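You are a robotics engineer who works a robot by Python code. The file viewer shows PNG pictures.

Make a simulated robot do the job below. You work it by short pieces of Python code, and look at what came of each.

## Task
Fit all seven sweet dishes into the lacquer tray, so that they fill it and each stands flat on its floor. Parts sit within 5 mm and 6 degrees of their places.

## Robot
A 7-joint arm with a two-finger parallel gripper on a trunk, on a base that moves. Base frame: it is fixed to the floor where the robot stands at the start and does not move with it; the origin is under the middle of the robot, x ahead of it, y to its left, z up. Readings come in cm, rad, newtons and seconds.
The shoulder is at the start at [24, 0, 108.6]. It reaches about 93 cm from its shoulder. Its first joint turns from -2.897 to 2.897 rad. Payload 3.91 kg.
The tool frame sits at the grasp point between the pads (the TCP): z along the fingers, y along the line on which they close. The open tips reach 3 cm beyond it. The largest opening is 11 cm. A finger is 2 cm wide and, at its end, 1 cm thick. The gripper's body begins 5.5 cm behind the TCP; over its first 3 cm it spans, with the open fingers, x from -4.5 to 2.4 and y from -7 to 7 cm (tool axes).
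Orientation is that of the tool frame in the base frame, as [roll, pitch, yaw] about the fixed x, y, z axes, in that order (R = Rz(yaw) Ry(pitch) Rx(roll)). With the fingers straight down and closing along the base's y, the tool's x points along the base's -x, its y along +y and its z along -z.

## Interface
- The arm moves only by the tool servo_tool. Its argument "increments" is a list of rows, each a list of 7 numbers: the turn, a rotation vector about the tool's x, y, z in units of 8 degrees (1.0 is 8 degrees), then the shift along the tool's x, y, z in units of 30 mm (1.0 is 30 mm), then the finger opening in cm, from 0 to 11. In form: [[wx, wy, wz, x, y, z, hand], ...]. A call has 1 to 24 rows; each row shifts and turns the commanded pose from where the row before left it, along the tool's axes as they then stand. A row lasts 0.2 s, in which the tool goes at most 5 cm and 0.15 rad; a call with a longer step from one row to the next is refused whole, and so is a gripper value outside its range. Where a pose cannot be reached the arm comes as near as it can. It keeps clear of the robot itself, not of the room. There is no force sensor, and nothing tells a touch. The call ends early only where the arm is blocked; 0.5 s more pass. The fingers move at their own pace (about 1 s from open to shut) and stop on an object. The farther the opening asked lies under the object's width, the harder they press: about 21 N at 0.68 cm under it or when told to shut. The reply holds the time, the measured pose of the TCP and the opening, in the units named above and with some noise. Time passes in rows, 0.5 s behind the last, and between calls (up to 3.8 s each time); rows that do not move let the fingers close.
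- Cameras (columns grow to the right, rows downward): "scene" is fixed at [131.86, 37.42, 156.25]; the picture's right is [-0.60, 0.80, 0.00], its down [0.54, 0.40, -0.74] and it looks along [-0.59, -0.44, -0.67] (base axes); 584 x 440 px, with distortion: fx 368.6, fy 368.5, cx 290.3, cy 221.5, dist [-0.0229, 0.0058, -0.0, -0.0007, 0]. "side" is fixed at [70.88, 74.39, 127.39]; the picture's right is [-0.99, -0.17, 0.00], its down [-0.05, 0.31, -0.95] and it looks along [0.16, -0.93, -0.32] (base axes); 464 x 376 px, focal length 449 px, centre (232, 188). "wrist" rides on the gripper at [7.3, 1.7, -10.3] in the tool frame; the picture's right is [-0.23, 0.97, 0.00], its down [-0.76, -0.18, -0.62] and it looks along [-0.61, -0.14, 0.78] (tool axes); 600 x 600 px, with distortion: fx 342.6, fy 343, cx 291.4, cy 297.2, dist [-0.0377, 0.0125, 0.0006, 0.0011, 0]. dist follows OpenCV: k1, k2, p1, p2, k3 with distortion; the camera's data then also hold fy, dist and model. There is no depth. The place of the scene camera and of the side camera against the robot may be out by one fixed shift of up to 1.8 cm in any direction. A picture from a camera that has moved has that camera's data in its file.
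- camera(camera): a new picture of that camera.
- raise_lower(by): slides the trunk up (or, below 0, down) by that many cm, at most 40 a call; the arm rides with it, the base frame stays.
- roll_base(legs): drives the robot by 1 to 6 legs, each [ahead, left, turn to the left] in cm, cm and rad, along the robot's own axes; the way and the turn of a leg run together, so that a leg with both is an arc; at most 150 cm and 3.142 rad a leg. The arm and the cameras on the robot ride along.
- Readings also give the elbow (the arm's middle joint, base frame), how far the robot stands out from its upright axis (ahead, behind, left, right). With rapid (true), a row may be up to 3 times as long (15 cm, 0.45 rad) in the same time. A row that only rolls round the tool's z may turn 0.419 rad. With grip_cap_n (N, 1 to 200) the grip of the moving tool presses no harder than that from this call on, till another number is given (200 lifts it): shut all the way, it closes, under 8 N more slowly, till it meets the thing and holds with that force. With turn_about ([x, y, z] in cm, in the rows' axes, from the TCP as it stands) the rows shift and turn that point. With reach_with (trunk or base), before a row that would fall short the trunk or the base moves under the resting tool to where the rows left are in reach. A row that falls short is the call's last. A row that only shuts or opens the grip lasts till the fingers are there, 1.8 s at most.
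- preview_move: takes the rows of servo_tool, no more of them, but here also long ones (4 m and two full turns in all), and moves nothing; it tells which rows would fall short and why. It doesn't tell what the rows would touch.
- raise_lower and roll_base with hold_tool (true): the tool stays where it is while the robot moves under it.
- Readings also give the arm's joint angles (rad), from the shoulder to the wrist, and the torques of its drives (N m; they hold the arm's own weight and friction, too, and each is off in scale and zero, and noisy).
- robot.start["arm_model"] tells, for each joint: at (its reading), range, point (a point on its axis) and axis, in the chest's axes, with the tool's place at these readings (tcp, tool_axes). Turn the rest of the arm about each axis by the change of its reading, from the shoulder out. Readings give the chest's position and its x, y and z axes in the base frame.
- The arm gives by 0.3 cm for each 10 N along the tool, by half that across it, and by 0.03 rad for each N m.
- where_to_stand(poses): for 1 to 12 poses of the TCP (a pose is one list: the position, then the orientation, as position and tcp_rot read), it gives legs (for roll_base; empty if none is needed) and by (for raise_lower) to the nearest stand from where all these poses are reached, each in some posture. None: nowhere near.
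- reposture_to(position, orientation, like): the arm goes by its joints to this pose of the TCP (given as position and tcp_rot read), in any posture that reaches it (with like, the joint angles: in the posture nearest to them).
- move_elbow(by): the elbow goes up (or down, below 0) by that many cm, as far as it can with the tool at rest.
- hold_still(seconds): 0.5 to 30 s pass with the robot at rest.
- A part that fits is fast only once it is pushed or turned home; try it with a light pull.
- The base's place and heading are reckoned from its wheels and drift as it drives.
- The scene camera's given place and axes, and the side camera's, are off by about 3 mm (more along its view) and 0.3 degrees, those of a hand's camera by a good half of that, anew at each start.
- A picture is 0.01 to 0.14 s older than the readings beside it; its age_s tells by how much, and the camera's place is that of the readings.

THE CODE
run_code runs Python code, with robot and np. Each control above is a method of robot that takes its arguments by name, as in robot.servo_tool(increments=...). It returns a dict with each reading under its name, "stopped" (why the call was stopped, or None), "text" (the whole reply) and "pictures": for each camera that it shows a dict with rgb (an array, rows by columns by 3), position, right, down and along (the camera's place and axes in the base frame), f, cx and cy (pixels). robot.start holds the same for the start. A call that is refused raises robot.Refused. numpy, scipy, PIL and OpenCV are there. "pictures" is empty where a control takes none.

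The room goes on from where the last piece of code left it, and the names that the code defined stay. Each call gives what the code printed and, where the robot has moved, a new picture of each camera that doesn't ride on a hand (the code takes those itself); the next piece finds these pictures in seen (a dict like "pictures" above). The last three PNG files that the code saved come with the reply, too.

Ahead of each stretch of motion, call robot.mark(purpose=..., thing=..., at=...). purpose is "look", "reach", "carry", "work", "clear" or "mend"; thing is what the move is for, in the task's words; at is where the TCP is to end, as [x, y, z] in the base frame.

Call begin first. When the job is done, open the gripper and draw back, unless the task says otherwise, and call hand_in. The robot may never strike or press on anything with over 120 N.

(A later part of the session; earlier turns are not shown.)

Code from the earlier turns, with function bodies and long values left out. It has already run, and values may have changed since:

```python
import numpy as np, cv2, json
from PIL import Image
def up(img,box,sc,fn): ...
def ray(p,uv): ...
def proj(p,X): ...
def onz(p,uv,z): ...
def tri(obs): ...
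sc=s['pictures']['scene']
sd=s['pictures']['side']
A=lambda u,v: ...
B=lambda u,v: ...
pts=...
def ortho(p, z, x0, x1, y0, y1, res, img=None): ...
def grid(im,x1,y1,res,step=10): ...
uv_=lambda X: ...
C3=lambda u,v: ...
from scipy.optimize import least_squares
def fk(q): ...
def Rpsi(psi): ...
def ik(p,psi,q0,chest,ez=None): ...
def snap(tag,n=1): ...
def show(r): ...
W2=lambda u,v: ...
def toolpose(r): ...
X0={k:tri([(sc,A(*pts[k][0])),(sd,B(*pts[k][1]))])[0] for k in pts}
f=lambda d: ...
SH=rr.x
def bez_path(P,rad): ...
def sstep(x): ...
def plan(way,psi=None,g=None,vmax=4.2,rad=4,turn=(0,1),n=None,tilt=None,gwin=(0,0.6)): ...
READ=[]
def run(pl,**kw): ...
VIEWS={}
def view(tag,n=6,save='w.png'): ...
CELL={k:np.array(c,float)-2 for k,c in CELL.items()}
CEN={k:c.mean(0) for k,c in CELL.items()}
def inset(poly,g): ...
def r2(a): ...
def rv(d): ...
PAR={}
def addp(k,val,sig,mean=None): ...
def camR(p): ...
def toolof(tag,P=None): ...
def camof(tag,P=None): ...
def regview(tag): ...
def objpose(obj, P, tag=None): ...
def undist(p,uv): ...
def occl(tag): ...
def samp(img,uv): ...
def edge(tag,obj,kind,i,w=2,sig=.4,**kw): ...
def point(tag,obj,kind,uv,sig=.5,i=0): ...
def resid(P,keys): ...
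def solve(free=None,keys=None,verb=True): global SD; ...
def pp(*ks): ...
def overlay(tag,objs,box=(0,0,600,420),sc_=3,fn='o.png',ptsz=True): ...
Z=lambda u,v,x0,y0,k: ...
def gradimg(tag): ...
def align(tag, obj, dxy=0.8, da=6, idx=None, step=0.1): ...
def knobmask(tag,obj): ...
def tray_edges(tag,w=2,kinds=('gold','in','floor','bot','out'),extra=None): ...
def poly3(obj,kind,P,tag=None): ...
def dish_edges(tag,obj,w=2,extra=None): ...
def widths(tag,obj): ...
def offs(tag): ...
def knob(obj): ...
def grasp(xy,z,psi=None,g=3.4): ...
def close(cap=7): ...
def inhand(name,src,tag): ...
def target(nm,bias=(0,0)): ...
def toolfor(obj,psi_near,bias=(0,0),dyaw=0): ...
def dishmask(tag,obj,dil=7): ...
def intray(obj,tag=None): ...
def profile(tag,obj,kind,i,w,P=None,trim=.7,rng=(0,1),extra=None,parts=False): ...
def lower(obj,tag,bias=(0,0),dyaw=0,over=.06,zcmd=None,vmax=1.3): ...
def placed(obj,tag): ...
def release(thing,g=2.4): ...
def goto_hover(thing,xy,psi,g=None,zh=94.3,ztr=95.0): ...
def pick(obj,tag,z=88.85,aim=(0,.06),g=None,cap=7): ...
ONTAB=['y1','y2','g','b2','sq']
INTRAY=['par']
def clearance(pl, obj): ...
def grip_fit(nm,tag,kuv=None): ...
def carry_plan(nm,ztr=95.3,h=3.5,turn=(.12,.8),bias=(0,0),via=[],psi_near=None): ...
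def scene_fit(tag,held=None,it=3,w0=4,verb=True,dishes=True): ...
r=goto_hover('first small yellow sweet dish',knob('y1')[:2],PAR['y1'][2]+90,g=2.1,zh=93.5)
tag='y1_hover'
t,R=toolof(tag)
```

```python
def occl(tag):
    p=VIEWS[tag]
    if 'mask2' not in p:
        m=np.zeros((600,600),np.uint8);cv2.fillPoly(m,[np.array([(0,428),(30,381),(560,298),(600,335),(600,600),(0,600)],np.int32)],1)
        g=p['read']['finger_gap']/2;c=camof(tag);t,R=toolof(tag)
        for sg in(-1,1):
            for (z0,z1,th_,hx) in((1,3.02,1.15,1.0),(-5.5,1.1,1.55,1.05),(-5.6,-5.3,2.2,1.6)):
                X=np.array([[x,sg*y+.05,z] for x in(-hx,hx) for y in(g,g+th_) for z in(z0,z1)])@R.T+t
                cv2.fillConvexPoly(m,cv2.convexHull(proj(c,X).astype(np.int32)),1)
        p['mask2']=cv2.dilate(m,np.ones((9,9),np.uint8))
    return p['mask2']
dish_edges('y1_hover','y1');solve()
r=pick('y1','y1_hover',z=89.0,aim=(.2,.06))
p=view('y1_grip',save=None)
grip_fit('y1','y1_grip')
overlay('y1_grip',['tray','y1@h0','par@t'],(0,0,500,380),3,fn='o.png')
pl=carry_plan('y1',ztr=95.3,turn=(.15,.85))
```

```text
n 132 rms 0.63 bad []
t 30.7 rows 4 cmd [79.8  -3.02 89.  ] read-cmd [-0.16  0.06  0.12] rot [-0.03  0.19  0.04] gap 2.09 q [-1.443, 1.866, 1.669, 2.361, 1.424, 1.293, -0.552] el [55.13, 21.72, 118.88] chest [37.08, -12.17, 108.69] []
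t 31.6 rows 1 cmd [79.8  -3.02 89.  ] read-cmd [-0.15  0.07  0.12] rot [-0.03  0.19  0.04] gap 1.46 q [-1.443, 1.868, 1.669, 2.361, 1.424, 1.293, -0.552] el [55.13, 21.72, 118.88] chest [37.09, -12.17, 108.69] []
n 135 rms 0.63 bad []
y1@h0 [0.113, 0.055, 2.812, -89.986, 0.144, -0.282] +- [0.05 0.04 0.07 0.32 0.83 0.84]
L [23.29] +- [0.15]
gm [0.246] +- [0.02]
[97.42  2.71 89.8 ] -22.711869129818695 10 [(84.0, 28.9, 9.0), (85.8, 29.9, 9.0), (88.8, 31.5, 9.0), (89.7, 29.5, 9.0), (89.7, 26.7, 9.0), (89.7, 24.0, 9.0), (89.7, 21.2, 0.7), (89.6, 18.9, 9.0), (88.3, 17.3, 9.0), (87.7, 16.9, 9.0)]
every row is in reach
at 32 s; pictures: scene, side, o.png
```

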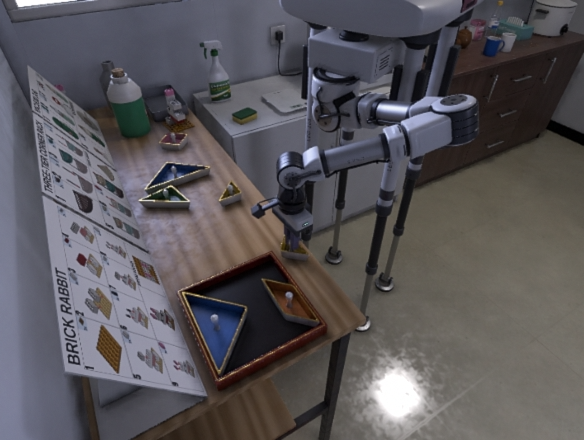

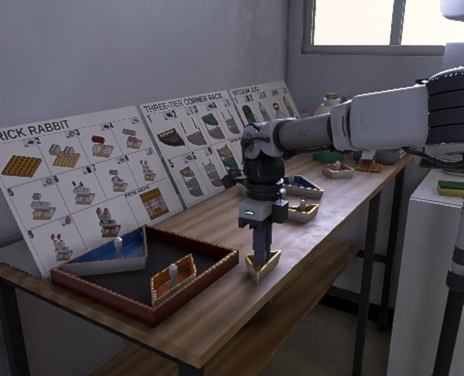

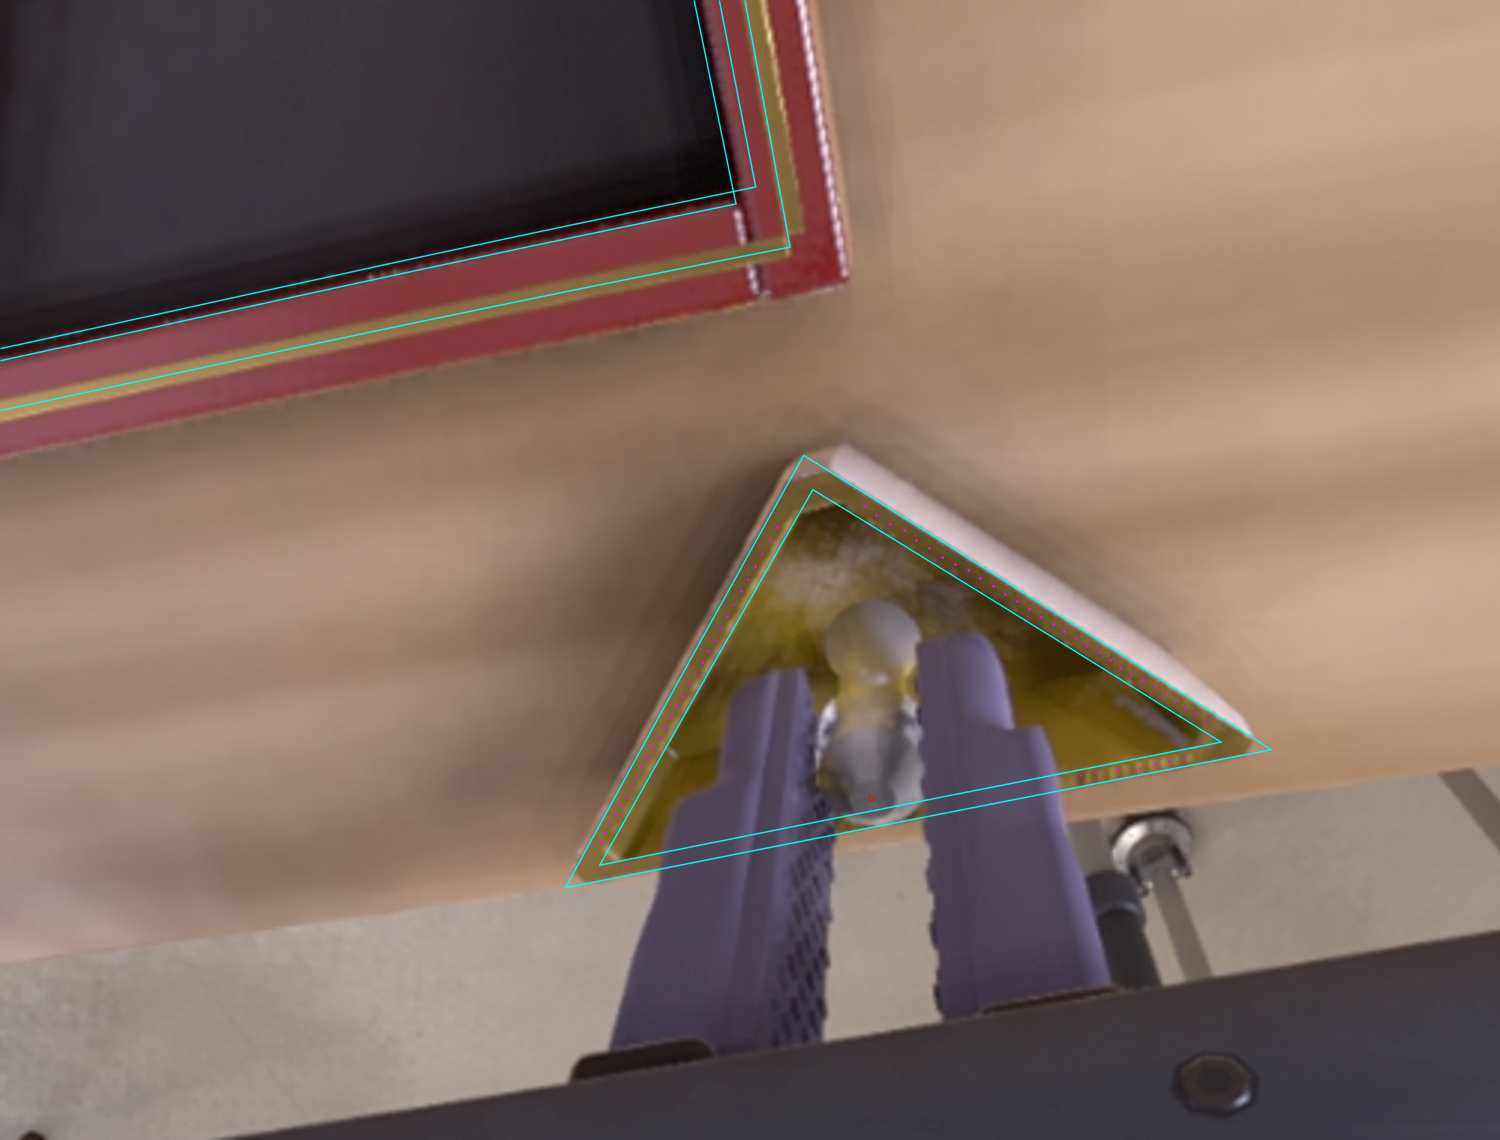

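```python
ONTAB.remove('y1')
pl=carry_plan('y1',ztr=96.0,turn=(.15,.85),h=3.6)
robot.mark(purpose='carry',thing='first small yellow sweet dish',at=[float(x) for x in pl['T']])
r=run(pl)
p=view('y1_over',save=None);tag='y1_over'
addp('y1@h1',PAR['y1@h0'],[.1,.1,.05,2,.5,.5])
scene_fit(tag,'y1@h1')
overlay(tag,['tray','y1@h1','par@t','b1@t'],(0,0,600,420),3,fn='o.png')
```

```text
[97.42  2.71 89.8 ] -22.711869129818695 10 [(84.1, 28.9, 9.0), (86.0, 30.0, 9.0), (89.1, 31.8, 9.0), (90.4, 30.1, 9.0), (90.4, 27.2, 9.0), (90.4, 24.3, 9.0), (90.4, 21.4, 1.4), (90.1, 18.8, 9.0), (88.4, 17.3, 9.0), (87.8, 16.9, 9.0)]
every row is in reach
t 34.1 rows 10 cmd [97.52  2.59 93.35] read-cmd [-0.13  0.4   0.12] rot [-0.01 -0.12  0.08] gap 1.45 q [-1.14, 1.792, 1.628, 1.702, 1.358, 1.485, -0.148] el [64.81, 18.38, 116.36] chest [37.05, -12.12, 108.5] []
n 151 rms 0.64 bad []
par [-0.2  -0.04  0.  ] [ 0.    0.   -0.63] | b1 [-0.19 -0.08  0.  ] [0.   0.   0.23] | 
HELD [-0.11  0.02  3.69] [0.24 0.   0.03] offs [-0.06  0.19  0.12] [ 0.04 -0.08  0.14]
y1@h1 [0.135, 0.054, 2.777, -90.098, -0.066, -0.174] +- [0.04 0.03 0.04 0.29 0.47 0.47]
tray [101.106, 1.086, -112.693] +- [0.04 0.04 0.11]
hi [11.717] +- [0.03]
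L [23.204] +- [0.13]
gm [0.233] +- [0.02]
zfl [84.147] +- [0.06]
at 34 s; pictures: scene, side, o.png
```

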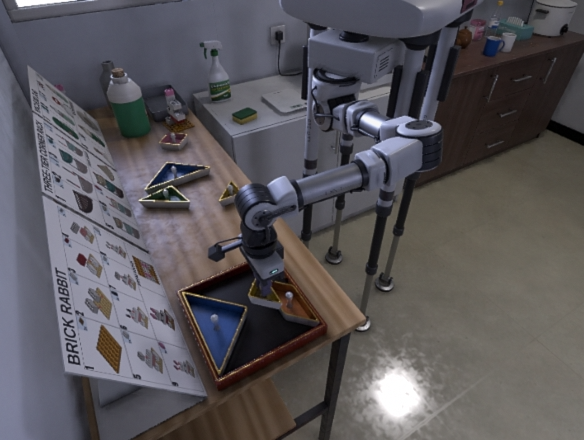

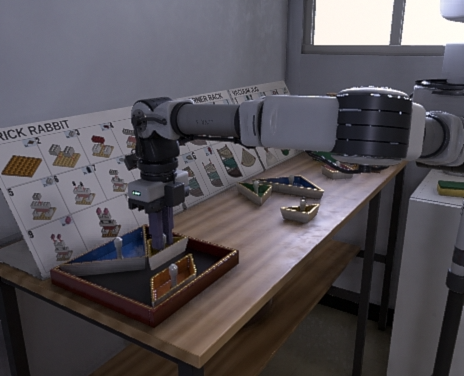

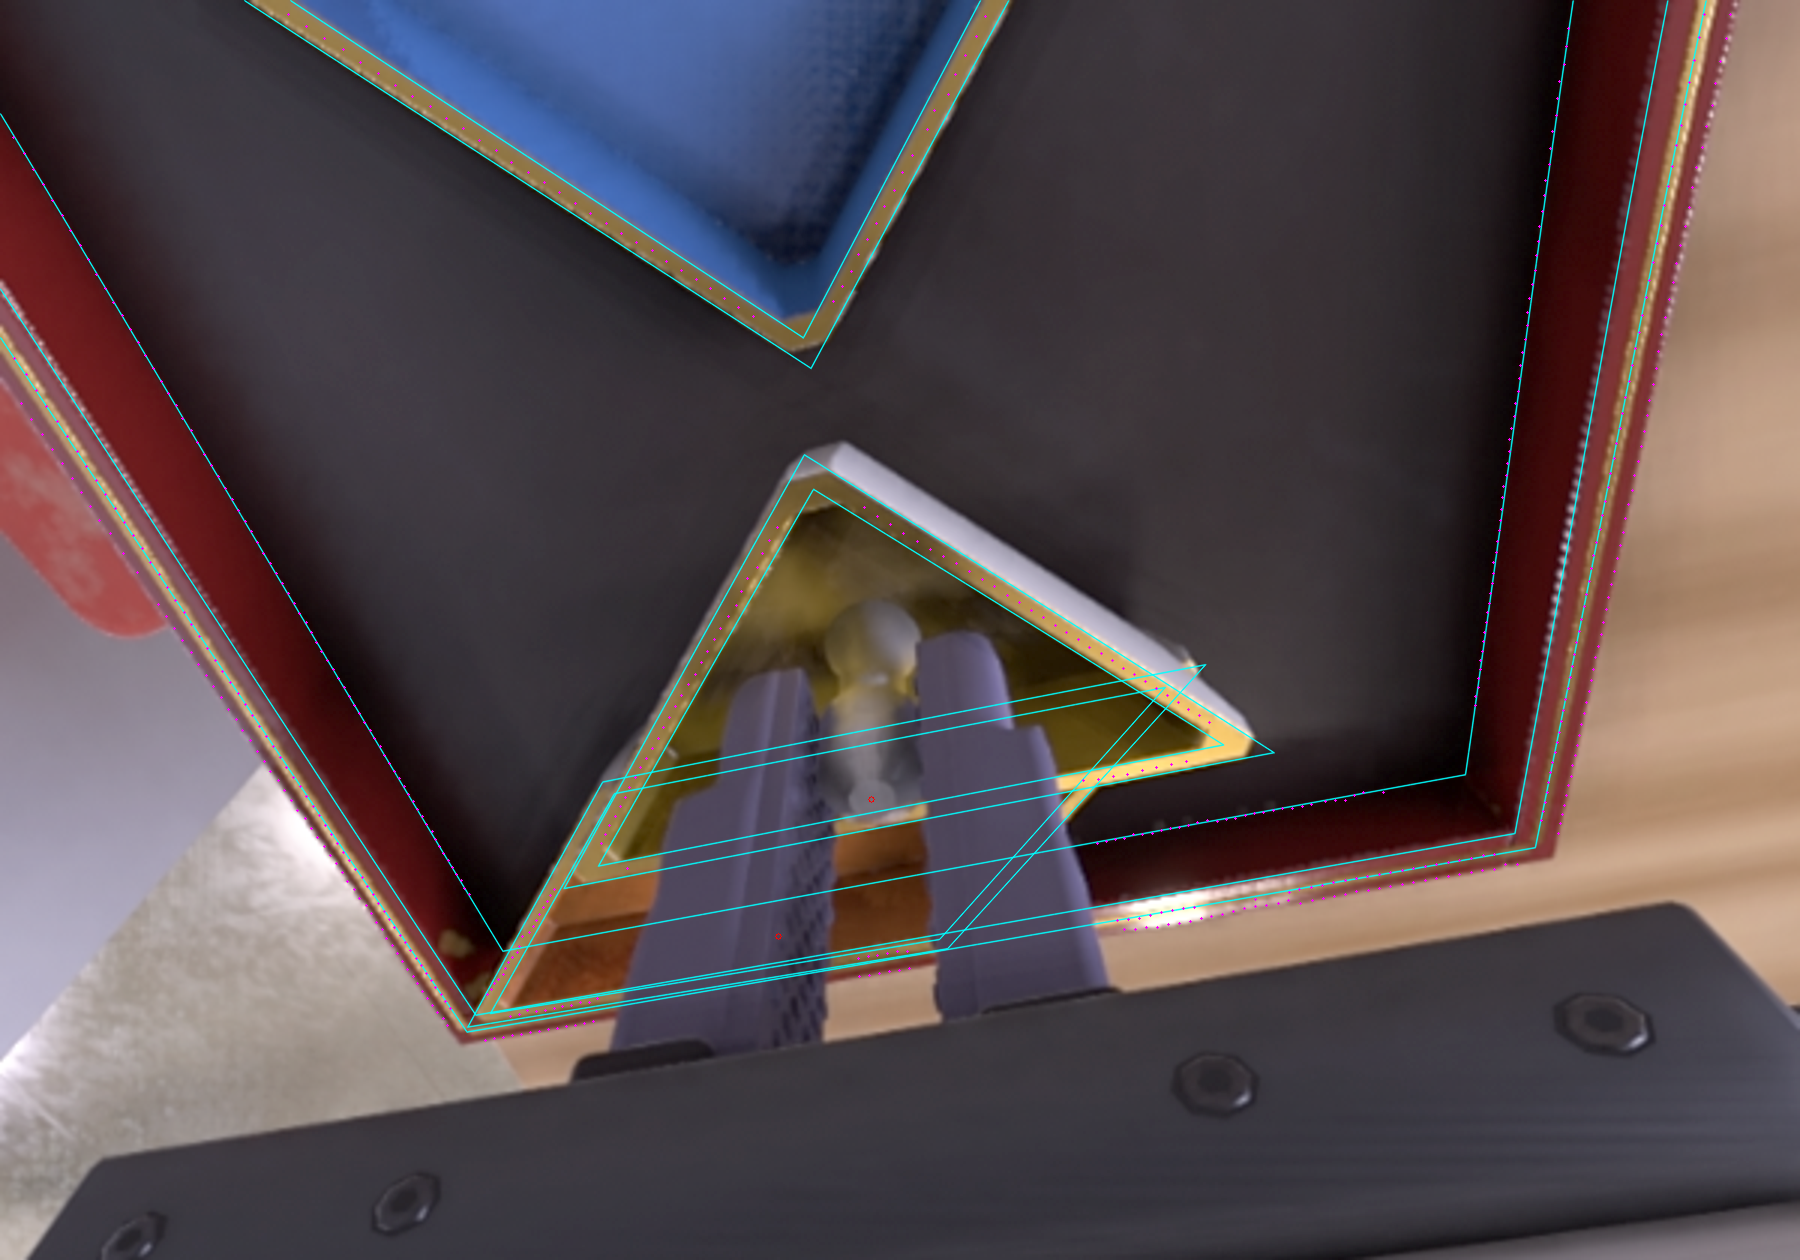

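```python
_objpose=objpose
def objpose(obj,P,tag=None):
    t,R=_objpose(obj,P,tag)
    if '@t' in obj: t=t+[0,0,P['dzt'][0]]
    return t,R
addp('dzt',.05,.12)
r=lower('y1@h1','y1_over',bias=(.02,0),over=.03)
p=view('y1_down',save=None);tag='y1_down'
addp('y1@h2',PAR['y1@h1'],[.1,.1,.08,2,.5,.5])
scene_fit(tag,'y1@h2');print(r['joint torques'],READ[-2][1]['joint torques']);pp('dzt','hr','ztab')
overlay(tag,['tray','y1@h2','par@t','b1@t'],(0,0,600,420),3,fn='o.png',ptsz=False)
```

```text
t 35.7 rows 6 cmd [97.45  2.48 89.63] read-cmd [-0.05  0.12  0.18] rot [-0.01 -0.12  0.22] gap 1.45 q [-1.134, 1.749, 1.682, 1.716, 1.41, 1.435, -0.164] el [64.99, 18.51, 114.13] chest [37.02, -12.12, 108.51] []
n 166 rms 0.64 bad []
par [-0.07  0.06  0.07] [ 0.    0.   -0.46] | b1 [-0.17 -0.07  0.07] [0.   0.   0.16] | 
HELD [ 0.06 -0.02  0.04] [ 0.37  0.03 -0.04] offs [-0.08  0.15  0.19] [ 0.03 -0.12  0.19]
y1@h2 [0.127, 0.05, 2.77, -90.176, -0.044, -0.273] +- [0.04 0.03 0.06 0.29 0.47 0.47]
tray [101.115, 1.085, -112.693] +- [0.04 0.03 0.11]
hi [11.713] +- [0.03]
L [23.227] +- [0.13]
gm [0.234] +- [0.02]
zfl [84.157] +- [0.05]
[-1.5, 14.89, -7.97, -0.99, 0.09, -0.15, 0.18] [-1.17, 16.31, -9.46, -1.04, 0.23, -0.08, 0.09]
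dzt [0.069] +- [0.05]
hr [2.852] +- [0.04]
ztab [83.368] +- [0.06]
at 36 s; pictures: scene, side, o.png
```

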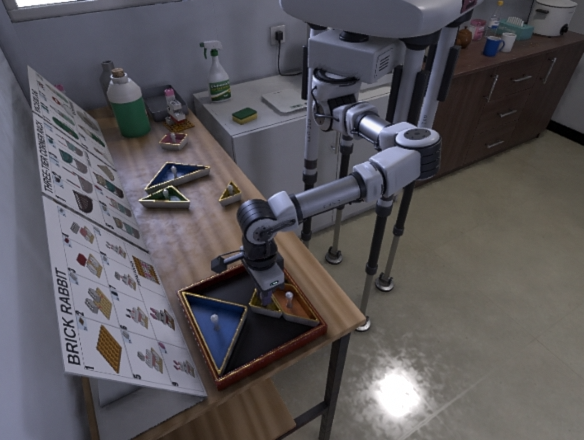

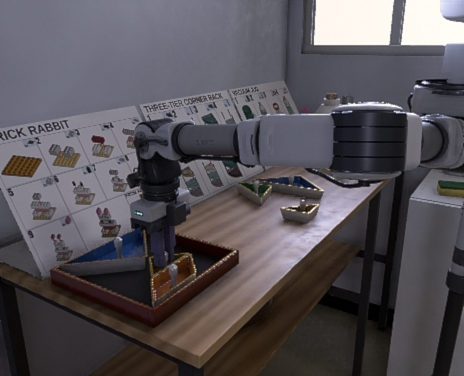

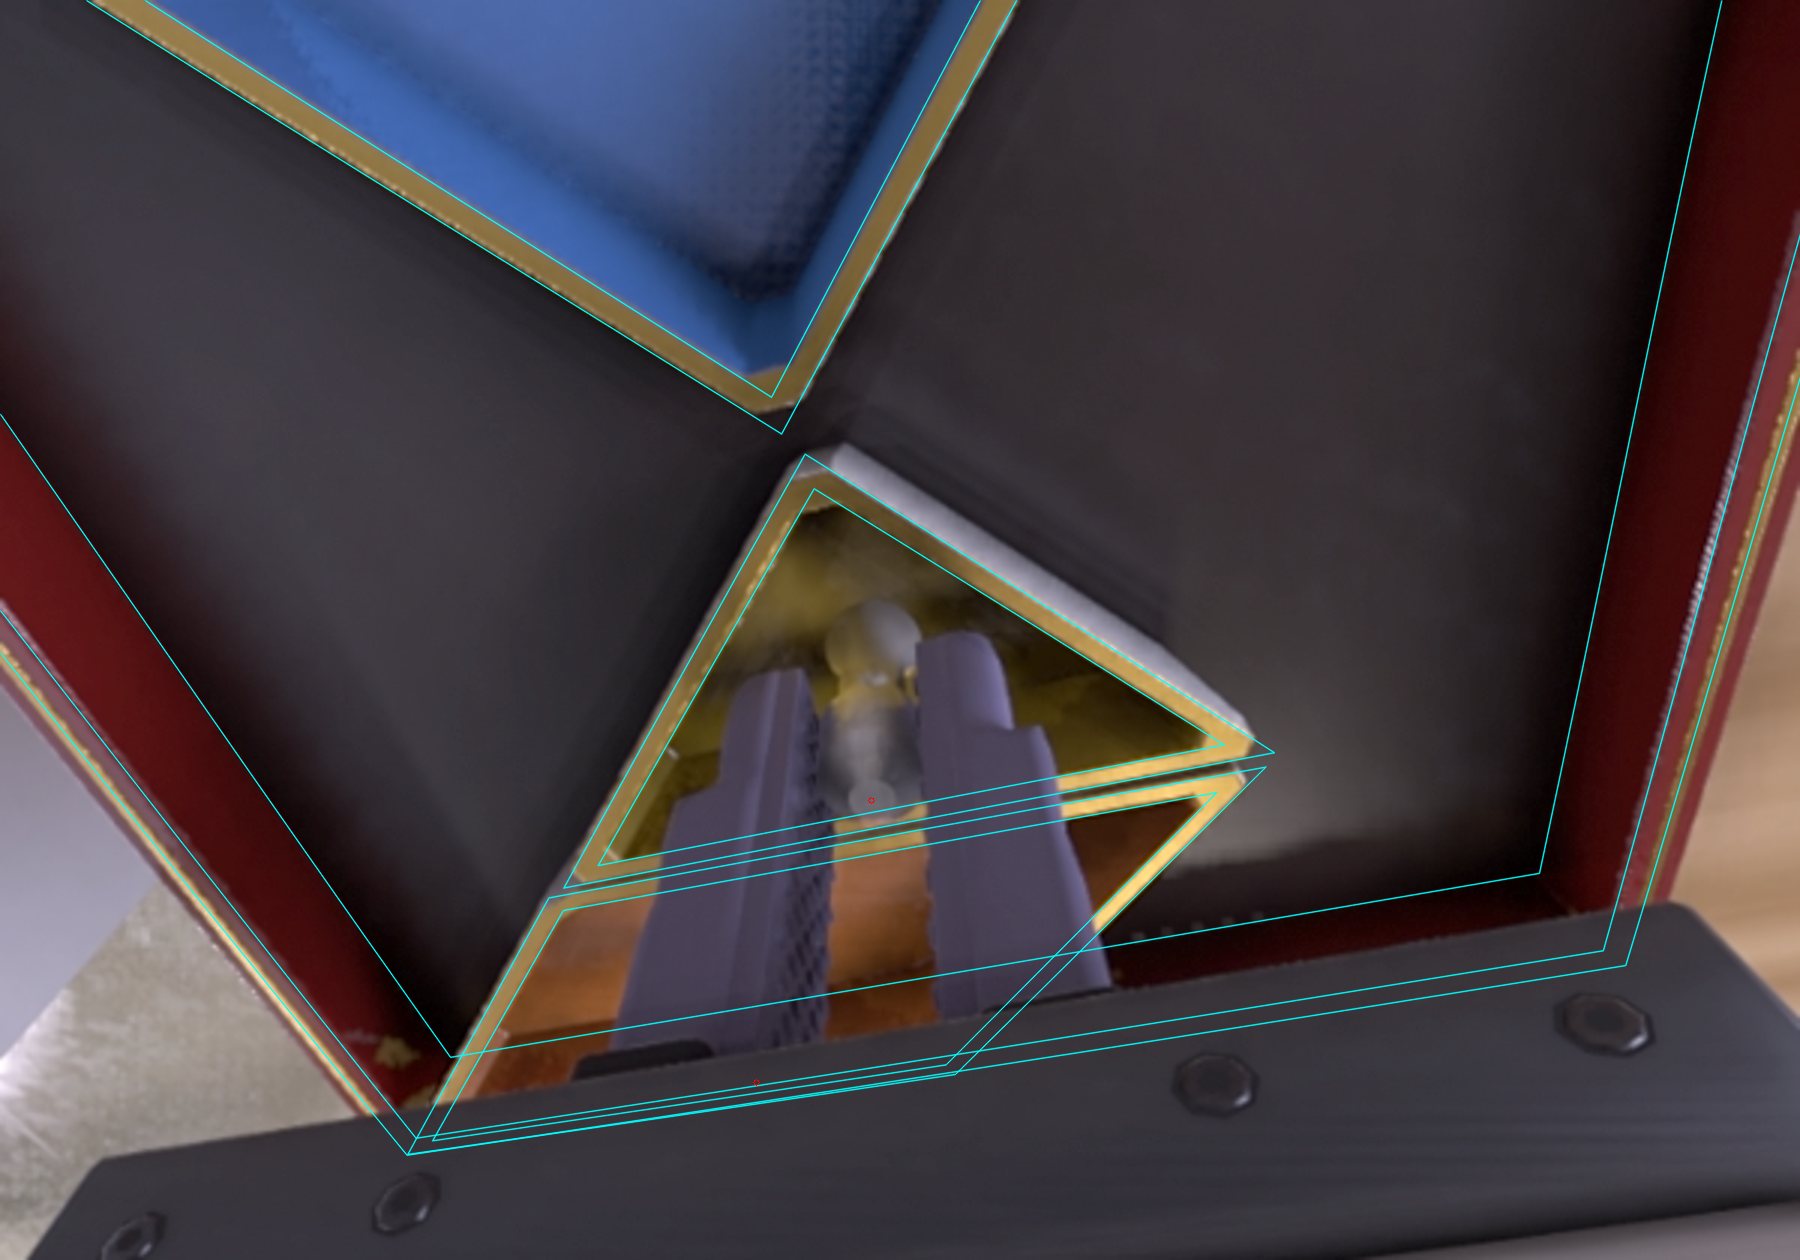

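```python
placed('y1@h2','y1_down');INTRAY.append('y1')
G=poly3('tray','gold',PAR);b1c=poly3('b1','m',PAR);pc=poly3('par','m',PAR)
KN=lambda k:knob(k)-[0,0,.35]
truth={'tr_near_edge':G[0],'tr_far_edge':G[1],'tr_far_wall':G[2],'tr_near_wall':G[3],'k_par':KN('par'),'k_y1':KN('y1'),'k_b1':KN('b1'),'b1b':b1c[2],'b1c':b1c[1],'b1a':b1c[0],'par3':pc[0],'par2':pc[1],'par1':pc[2],'par4':pc[3]}
for k in truth: print(k,truth[k]-X0[k]-SH,end=';')
def recam(p,j,T):
    def mk(x):
        q=dict(p);R=rv(x[3:]);q['position']=p['position']+SH+x[:3]
        for a in('right','down','along'): q[a]=R@p[a]
        return q
    ks=[k for k in truth if np.linalg.norm(truth[k]-X0[k]-SH)<2]
    rr=least_squares(lambda x:np.r_[np.concatenate([proj(mk(x),truth[k])[0]-T(*pts[k][j]) for k in ks]),x[:3]/.6,x[3:]/.4],np.zeros(6));print(rr.x,np.std(rr.fun));return mk(rr.x)
sc2=recam(sc,0,A);sd2=recam(sd,1,B)
zr=PAR['ztab'][0]+PAR['hr'][0]
for k in('y2','g','b2','sq'):
    X,e=tri([(sc2,A(*pts['k_'+k][0])),(sd2,B(*pts['k_'+k][1]))]);print(k,X,e,onz(sc2,A(*pts['k_'+k][0]),87.9))
    PAR[k][:2]=X[:2]
cor={'y2':[(445,287),(484,327),(398,362)],'g':[(78,361),(278,366),(203,303)],'b2':[(100,318),(358,229),(190,210)],'sq':[(158,131),(238,139),(269,95),(192,93)]}
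for k,cs in cor.items():
    q=onz(sc2,[A(*c_) for c_ in cs],zr)[:,:2];m=inset((CELL[k]-CEN[k])*PAR['L'][0]/4,.3);best=[]
    for a in np.arange(-112.7-50,-112.7+60,.5):
        mm=m@r2(a).T+q.mean(0);best.append((np.linalg.norm(mm[:,None]-q[None],axis=2).min(1).mean(),a))
    e,a=min(best);print(k,q.mean(0),round(e,2),a,a+112.7);addp(k,np.r_[PAR[k][:2],a],[2,2,10])
o=ortho(sc2,zr,50,100,-85,-20,0.05);o=o.copy()
for k in cor: cv2.polylines(o,[np.int32(np.c_[(-20-poly3(k,'m',PAR)[:,1])/.05,(100-poly3(k,'m',PAR)[:,0])/.05])],True,(0,255,255),1)
Image.fromarray(o).save('a.png')
```

```text
tr_near_edge [ 0.24 -0.35 -0.2 ];tr_far_edge [ 0.52 -0.26  0.06];tr_far_wall [ 0.56 -0.25  0.13];tr_near_wall [ 0.36 -0.05  0.22];k_par [ 0.17 -0.14 -0.02];k_y1 [ 0.07 -0.36 -0.09];k_b1 [ 0.4  -0.6  -0.09];b1b [ 0.26 -0.59 -0.07];b1c [ 0.34 -0.68 -0.14];b1a [ 0.8  -0.32  0.34];par3 [ 0.19 -0.08 -0.15];par2 [ 0.25 -0.05 -0.22];par1 [ 0.21 -0.4  -0.09];par4 [ 0.33 -0.1   0.11];[ 0.41  0.38  0.38 -0.06 -0.13  0.29] 0.4739182394343475
[-0.31  0.18 -0.13 -0.28 -0.3   0.13] 0.5753753636055933
y2 [ 72.87 -31.21  88.59] [array([ 0. , -0.4]), array([-0.3,  0.4])] [[ 72.38 -31.79  87.9 ]]
g [ 86.07 -45.56  88.02] [array([-0. ,  0.4]), array([ 0.2, -0.3])] [[ 85.86 -45.86  87.9 ]]
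b2 [ 76.6  -53.11  88.21] [array([-0. ,  0.4]), array([ 0.2, -0.3])] [[ 76.19 -53.69  87.9 ]]
sq [ 62.48 -70.82  88.23] [array([-0. ,  0.1]), array([ 0. , -0.1])] [[ 62.08 -71.4   87.9 ]]
y2 [ 72.6  -31.87] 0.32 -66.19999999999999 46.500000000000014
g [ 85.94 -45.95] 0.14 -99.69999999999999 13.000000000000014
b2 [ 76.41 -53.65] 0.12 -109.19999999999999 3.500000000000014
sq [ 61.98 -71.58] 0.28 -107.19999999999999 5.500000000000014
at 36 s; pictures: a.png
```

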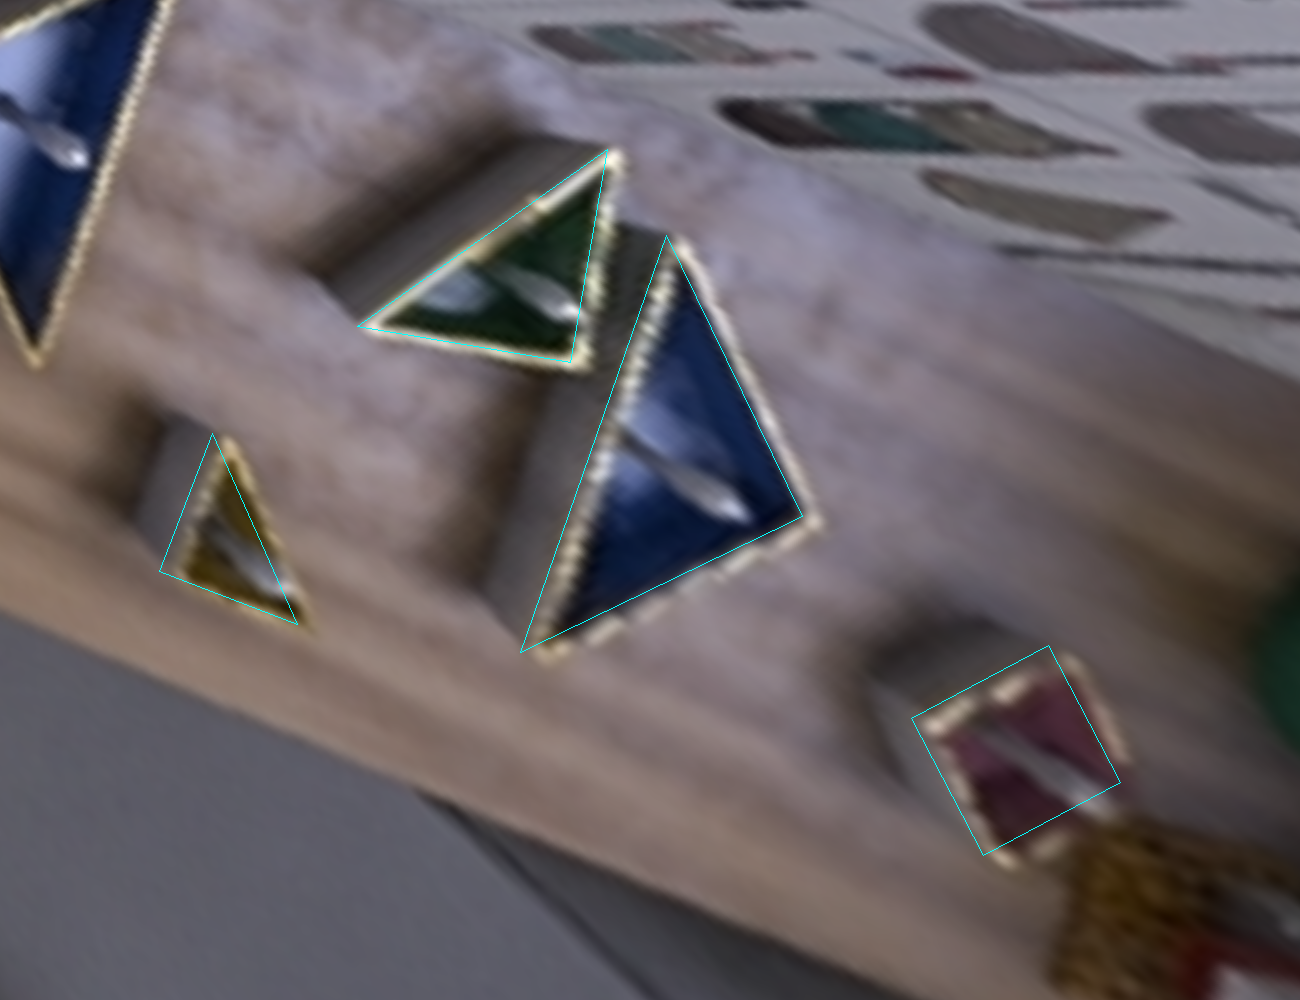

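```python
for k,xy in dict(y2=(72.65,-31.6),g=(85.95,-45.8),b2=(76.4,-53.5),sq=(62.2,-71.3)).items(): addp(k,np.r_[xy,PAR[k][2]],[2,2,10])
OFF=np.array([-.1,.17,.08])
r=release('first small yellow sweet dish',2.1)
r=goto_hover('second small yellow sweet dish',PAR['y2'][:2],PAR['y2'][2],zh=93.5)
p=view('y2_hover');tag='y2_hover';regview(tag)
align(tag,'y2',dxy=.9,da=5)
overlay(tag,['y2'],(100,50,450,350),4,fn='o.png')
```

```text
t 36.5 rows 1 cmd [97.45  2.48 89.63] read-cmd [-0.07  0.21  0.2 ] rot [-0.01 -0.12  0.22] gap 2.03 q [-1.134, 1.749, 1.682, 1.717, 1.41, 1.435, -0.164] el [65.36, 18.67, 114.48] chest [37.03, -12.12, 108.5] []
every row is in reach [[97.4, 2.5, 90.3], [97.4, 2.5, 92.2], [96.7, 1.4, 94.8], [94.4, -1.8, 94.8], [92.1, -4.9, 94.7], [89.8, -8.1, 94.5]]
t 39.9 rows 15 cmd [ 72.75 -31.77  93.5 ] read-cmd [-0.15  0.2   0.03] rot [0.18 0.3  0.14] gap 2.03 q [-0.579, 1.885, 1.517, 2.402, 1.312, 1.377, -0.648] el [77.64, 3.89, 120.12] chest [37.16, -12.18, 108.69] []
align y2 (np.float64(1.2073452280912365), np.float64(0.5), array([ 0.1, -0.2,  0. ]))
at 40 s; pictures: scene, side, w.png, o.png
```

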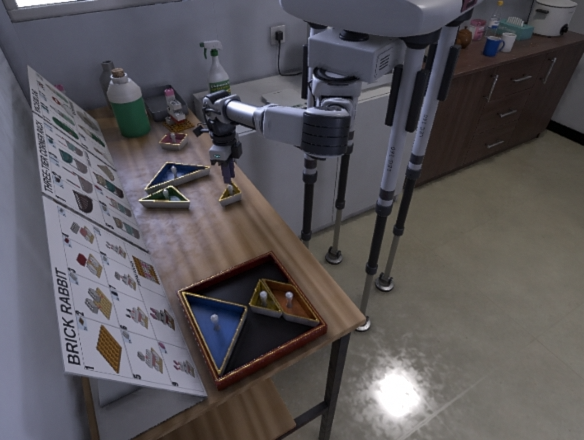

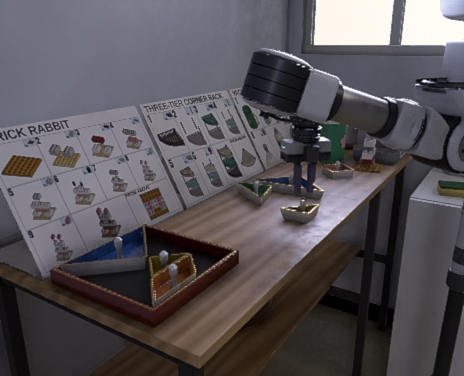

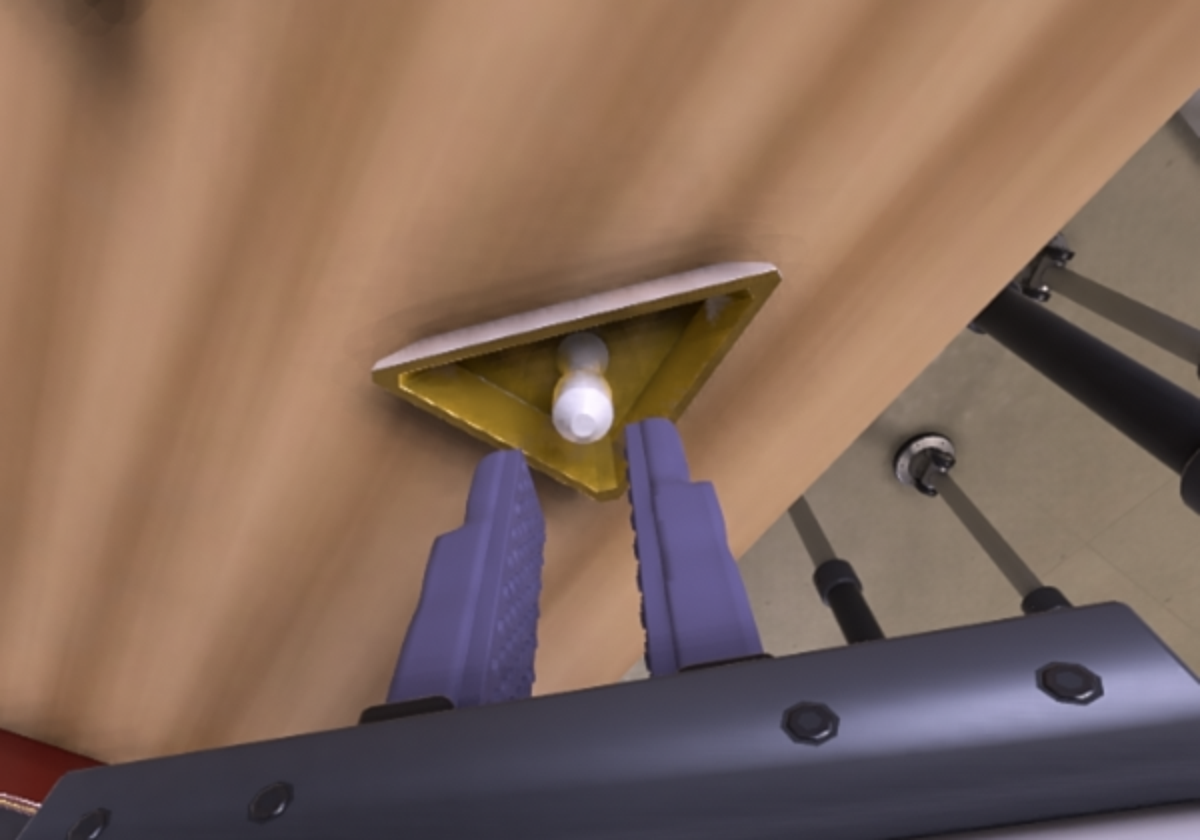

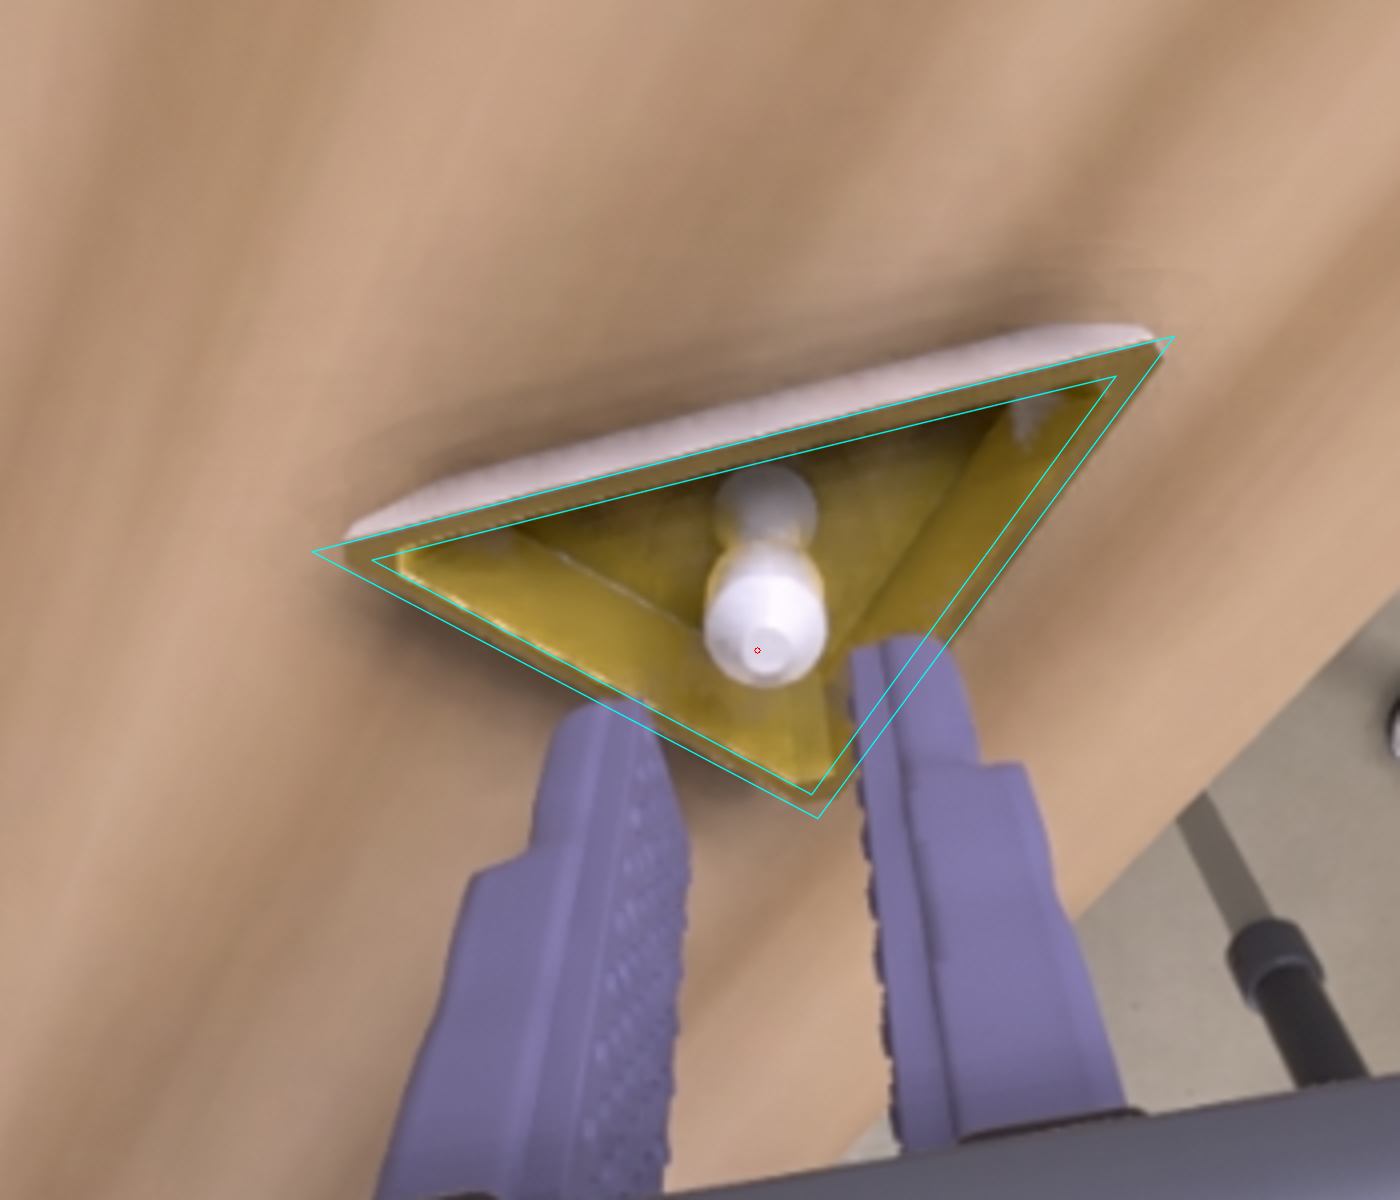

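```python
def hover_fit(nm,tag,kuv):
    point(tag,nm,'knob',kuv,sig=.7)
    for it in range(2): dish_edges(tag,nm,w=3 if it==0 else 2);solve(verb=it==1)
    t,R=toolof(tag);print('knob in tool',R.T@(knob(nm)-t),offs(tag));pp(nm,'kn_'+nm)
    return R.T@(knob(nm)-t)
k=hover_fit('y2','y2_hover',Z(765,652,100,50,4))
assert np.abs(k[:2]).max()<.7
r=pick('y2','y2_hover',z=89.0,aim=(-.2,.06))
p=view('y2_grip',save=None)
grip_fit('y2','y2_grip')
overlay('y2_grip',['y2@h0'],(0,0,500,380),3,fn='o.png')
pl=carry_plan('y2',ztr=95.3,turn=(.12,.88),h=3.6)
```

```text
n 170 rms 0.64 bad []
knob in tool [0.16 0.05 5.39] (array([-0.11,  0.16,  0.18]), array([0.2 , 0.17, 0.11]))
y2 [72.648, -31.845, -65.591] +- [0.1 0.1 0.3]
kn_y2 [-0.077, 0.035] +- [0.05 0.04]
t 41.2 rows 4 cmd [ 72.89 -32.07  89.  ] read-cmd [-0.06  0.18 -0.03] rot [0.13 0.41 0.14] gap 2.03 q [-0.536, 1.841, 1.651, 2.402, 1.438, 1.319, -0.681] el [78.74, 2.82, 118.09] chest [37.17, -12.18, 108.69] []
t 42.1 rows 1 cmd [ 72.89 -32.07  89.  ] read-cmd [-0.08  0.18 -0.04] rot [0.13 0.41 0.14] gap 1.44 q [-0.536, 1.841, 1.651, 2.403, 1.438, 1.318, -0.681] el [78.74, 2.82, 118.09] chest [37.17, -12.18, 108.69] []
n 173 rms 0.64 bad []
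y2@h0 [-0.175, 0.028, 2.936, 0.619, 0.049, 0.069] +- [0.05 0.04 0.06 0.49 0.97 0.9 ]
L [23.262] +- [0.12]
gm [0.24] +- [0.01]
[102.71 -10.35  89.93] -113.31373036739751 14 [(84.0, 22.5, 9.0), (85.9, 23.7, 9.0), (89.1, 25.2, 9.0), (89.6, 23.2, 9.0), (89.6, 21.0, 9.0), (89.6, 18.8, 9.0), (89.6, 16.6, 9.0), (89.6, 14.6, 9.0), (89.6, 12.5, 9.0), (89.6, 10.6, 9.0), (89.6, 8.6, 9.0), (89.6, 7.0, 9.0), (88.4, 5.5, 9.0), (87.7, 5.1, 9.0)]
every row is in reach
at 42 s; pictures: scene, side, o.png
```

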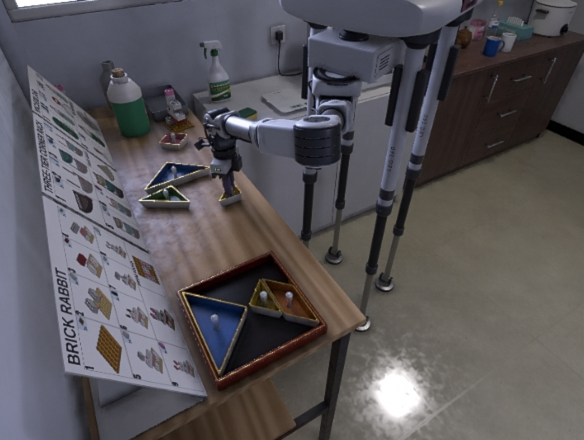

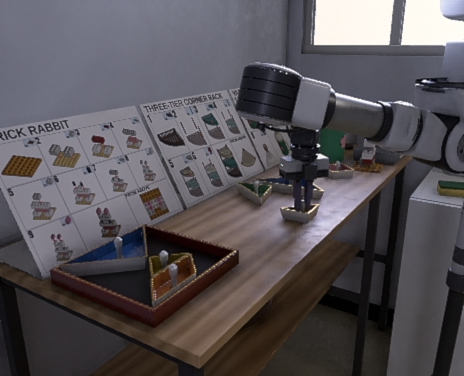

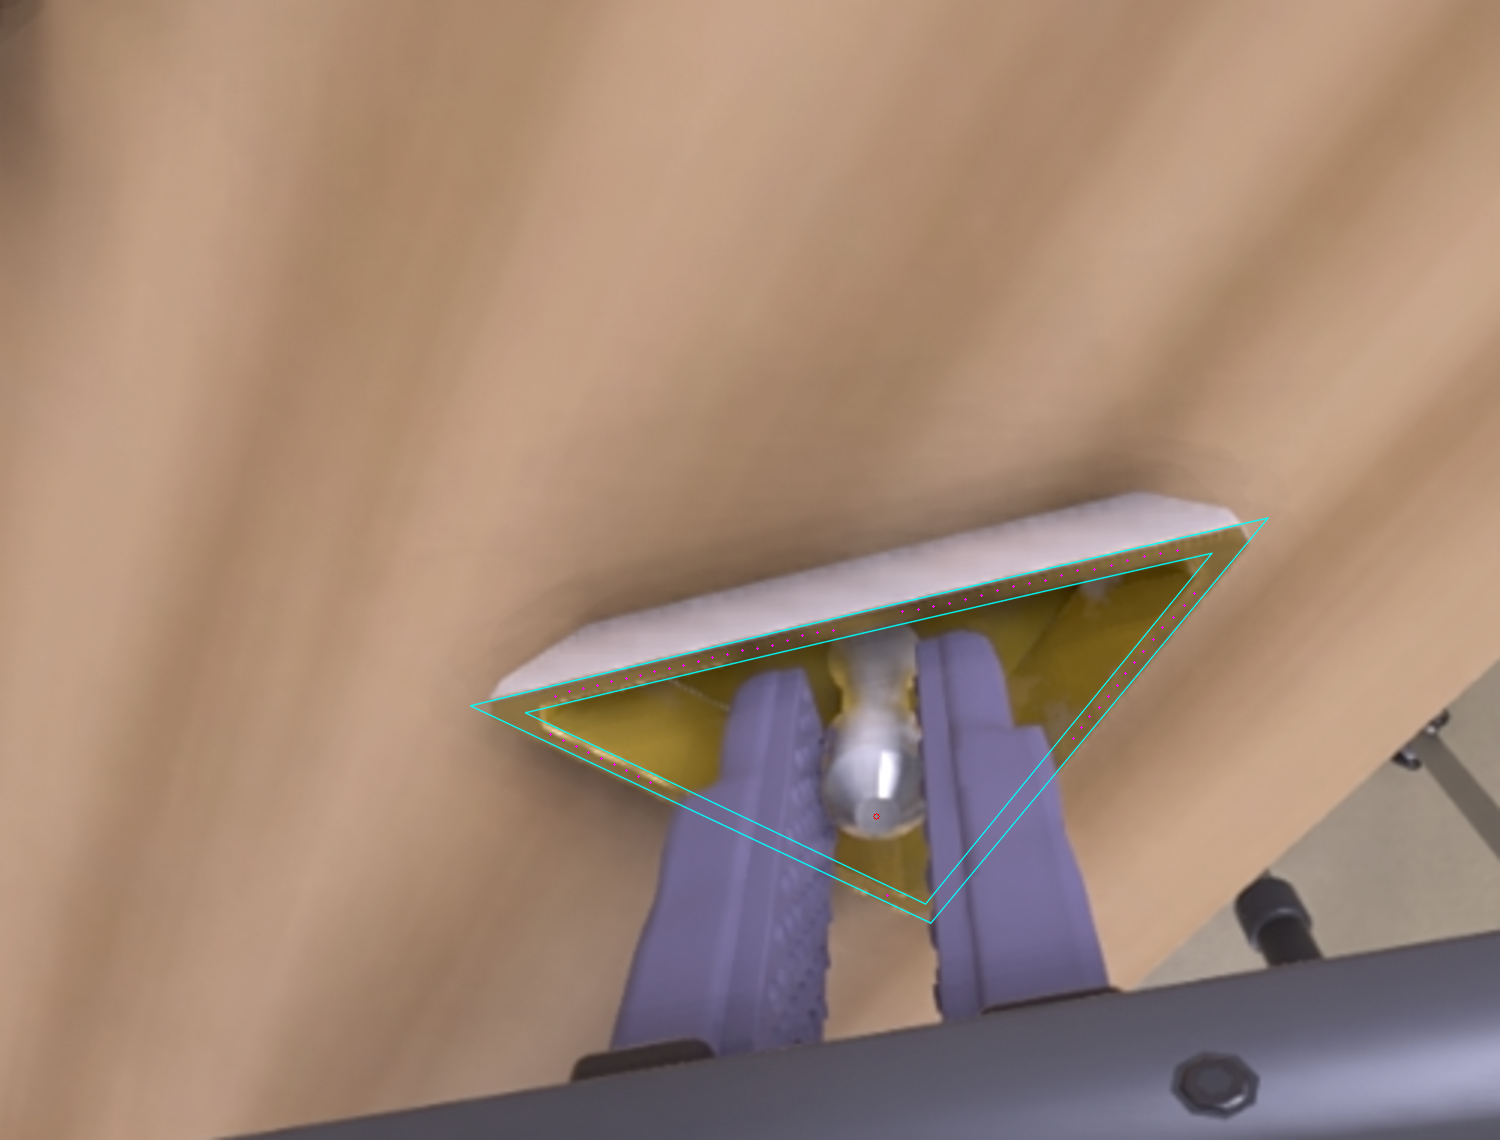

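```python
ONTAB.remove('y2')
robot.mark(purpose='carry',thing='second small yellow sweet dish',at=[float(x) for x in pl['T']])
r=run(pl)
p=view('y2_over',save=None);tag='y2_over'
addp('y2@h1',PAR['y2@h0'],[.1,.1,.05,2,.5,.5])
scene_fit(tag,'y2@h1')
overlay(tag,['tray','y2@h1']+[k+'@t' for k in INTRAY],(0,0,600,420),3,fn='o.png')
```

```text
t 45.2 rows 14 cmd [102.81 -10.52  93.45] read-cmd [-0.21  0.29 -0.06] rot [0.07 0.32 0.15] gap 1.44 q [-0.815, 1.695, 1.562, 1.564, 1.443, 1.587, 1.23] el [74.1, 11.52, 112.85] chest [37.12, -12.14, 108.62] []
n 188 rms 0.62 bad []
par [-0.06  0.07  0.07] [ 0.    0.   -0.41] | b1 [-0.17 -0.05  0.07] [0.   0.   0.14] | y1 [0.09 0.01 0.07] [0.   0.   0.04] | 
HELD [-0.07  0.14  3.47] [-0.23 -0.04 -0.04] offs [ 0.05  0.2  -0.02] [0.04 0.25 0.04]
y2@h1 [-0.172, -0.004, 2.96, 0.553, 0.013, 0.02] +- [0.04 0.04 0.04 0.33 0.49 0.48]
tray [101.111, 1.094, -112.68] +- [0.03 0.03 0.1 ]
hi [11.708] +- [0.02]
L [23.307] +- [0.11]
gm [0.245] +- [0.01]
zfl [84.173] +- [0.05]
at 45 s; pictures: scene, side, o.png
```

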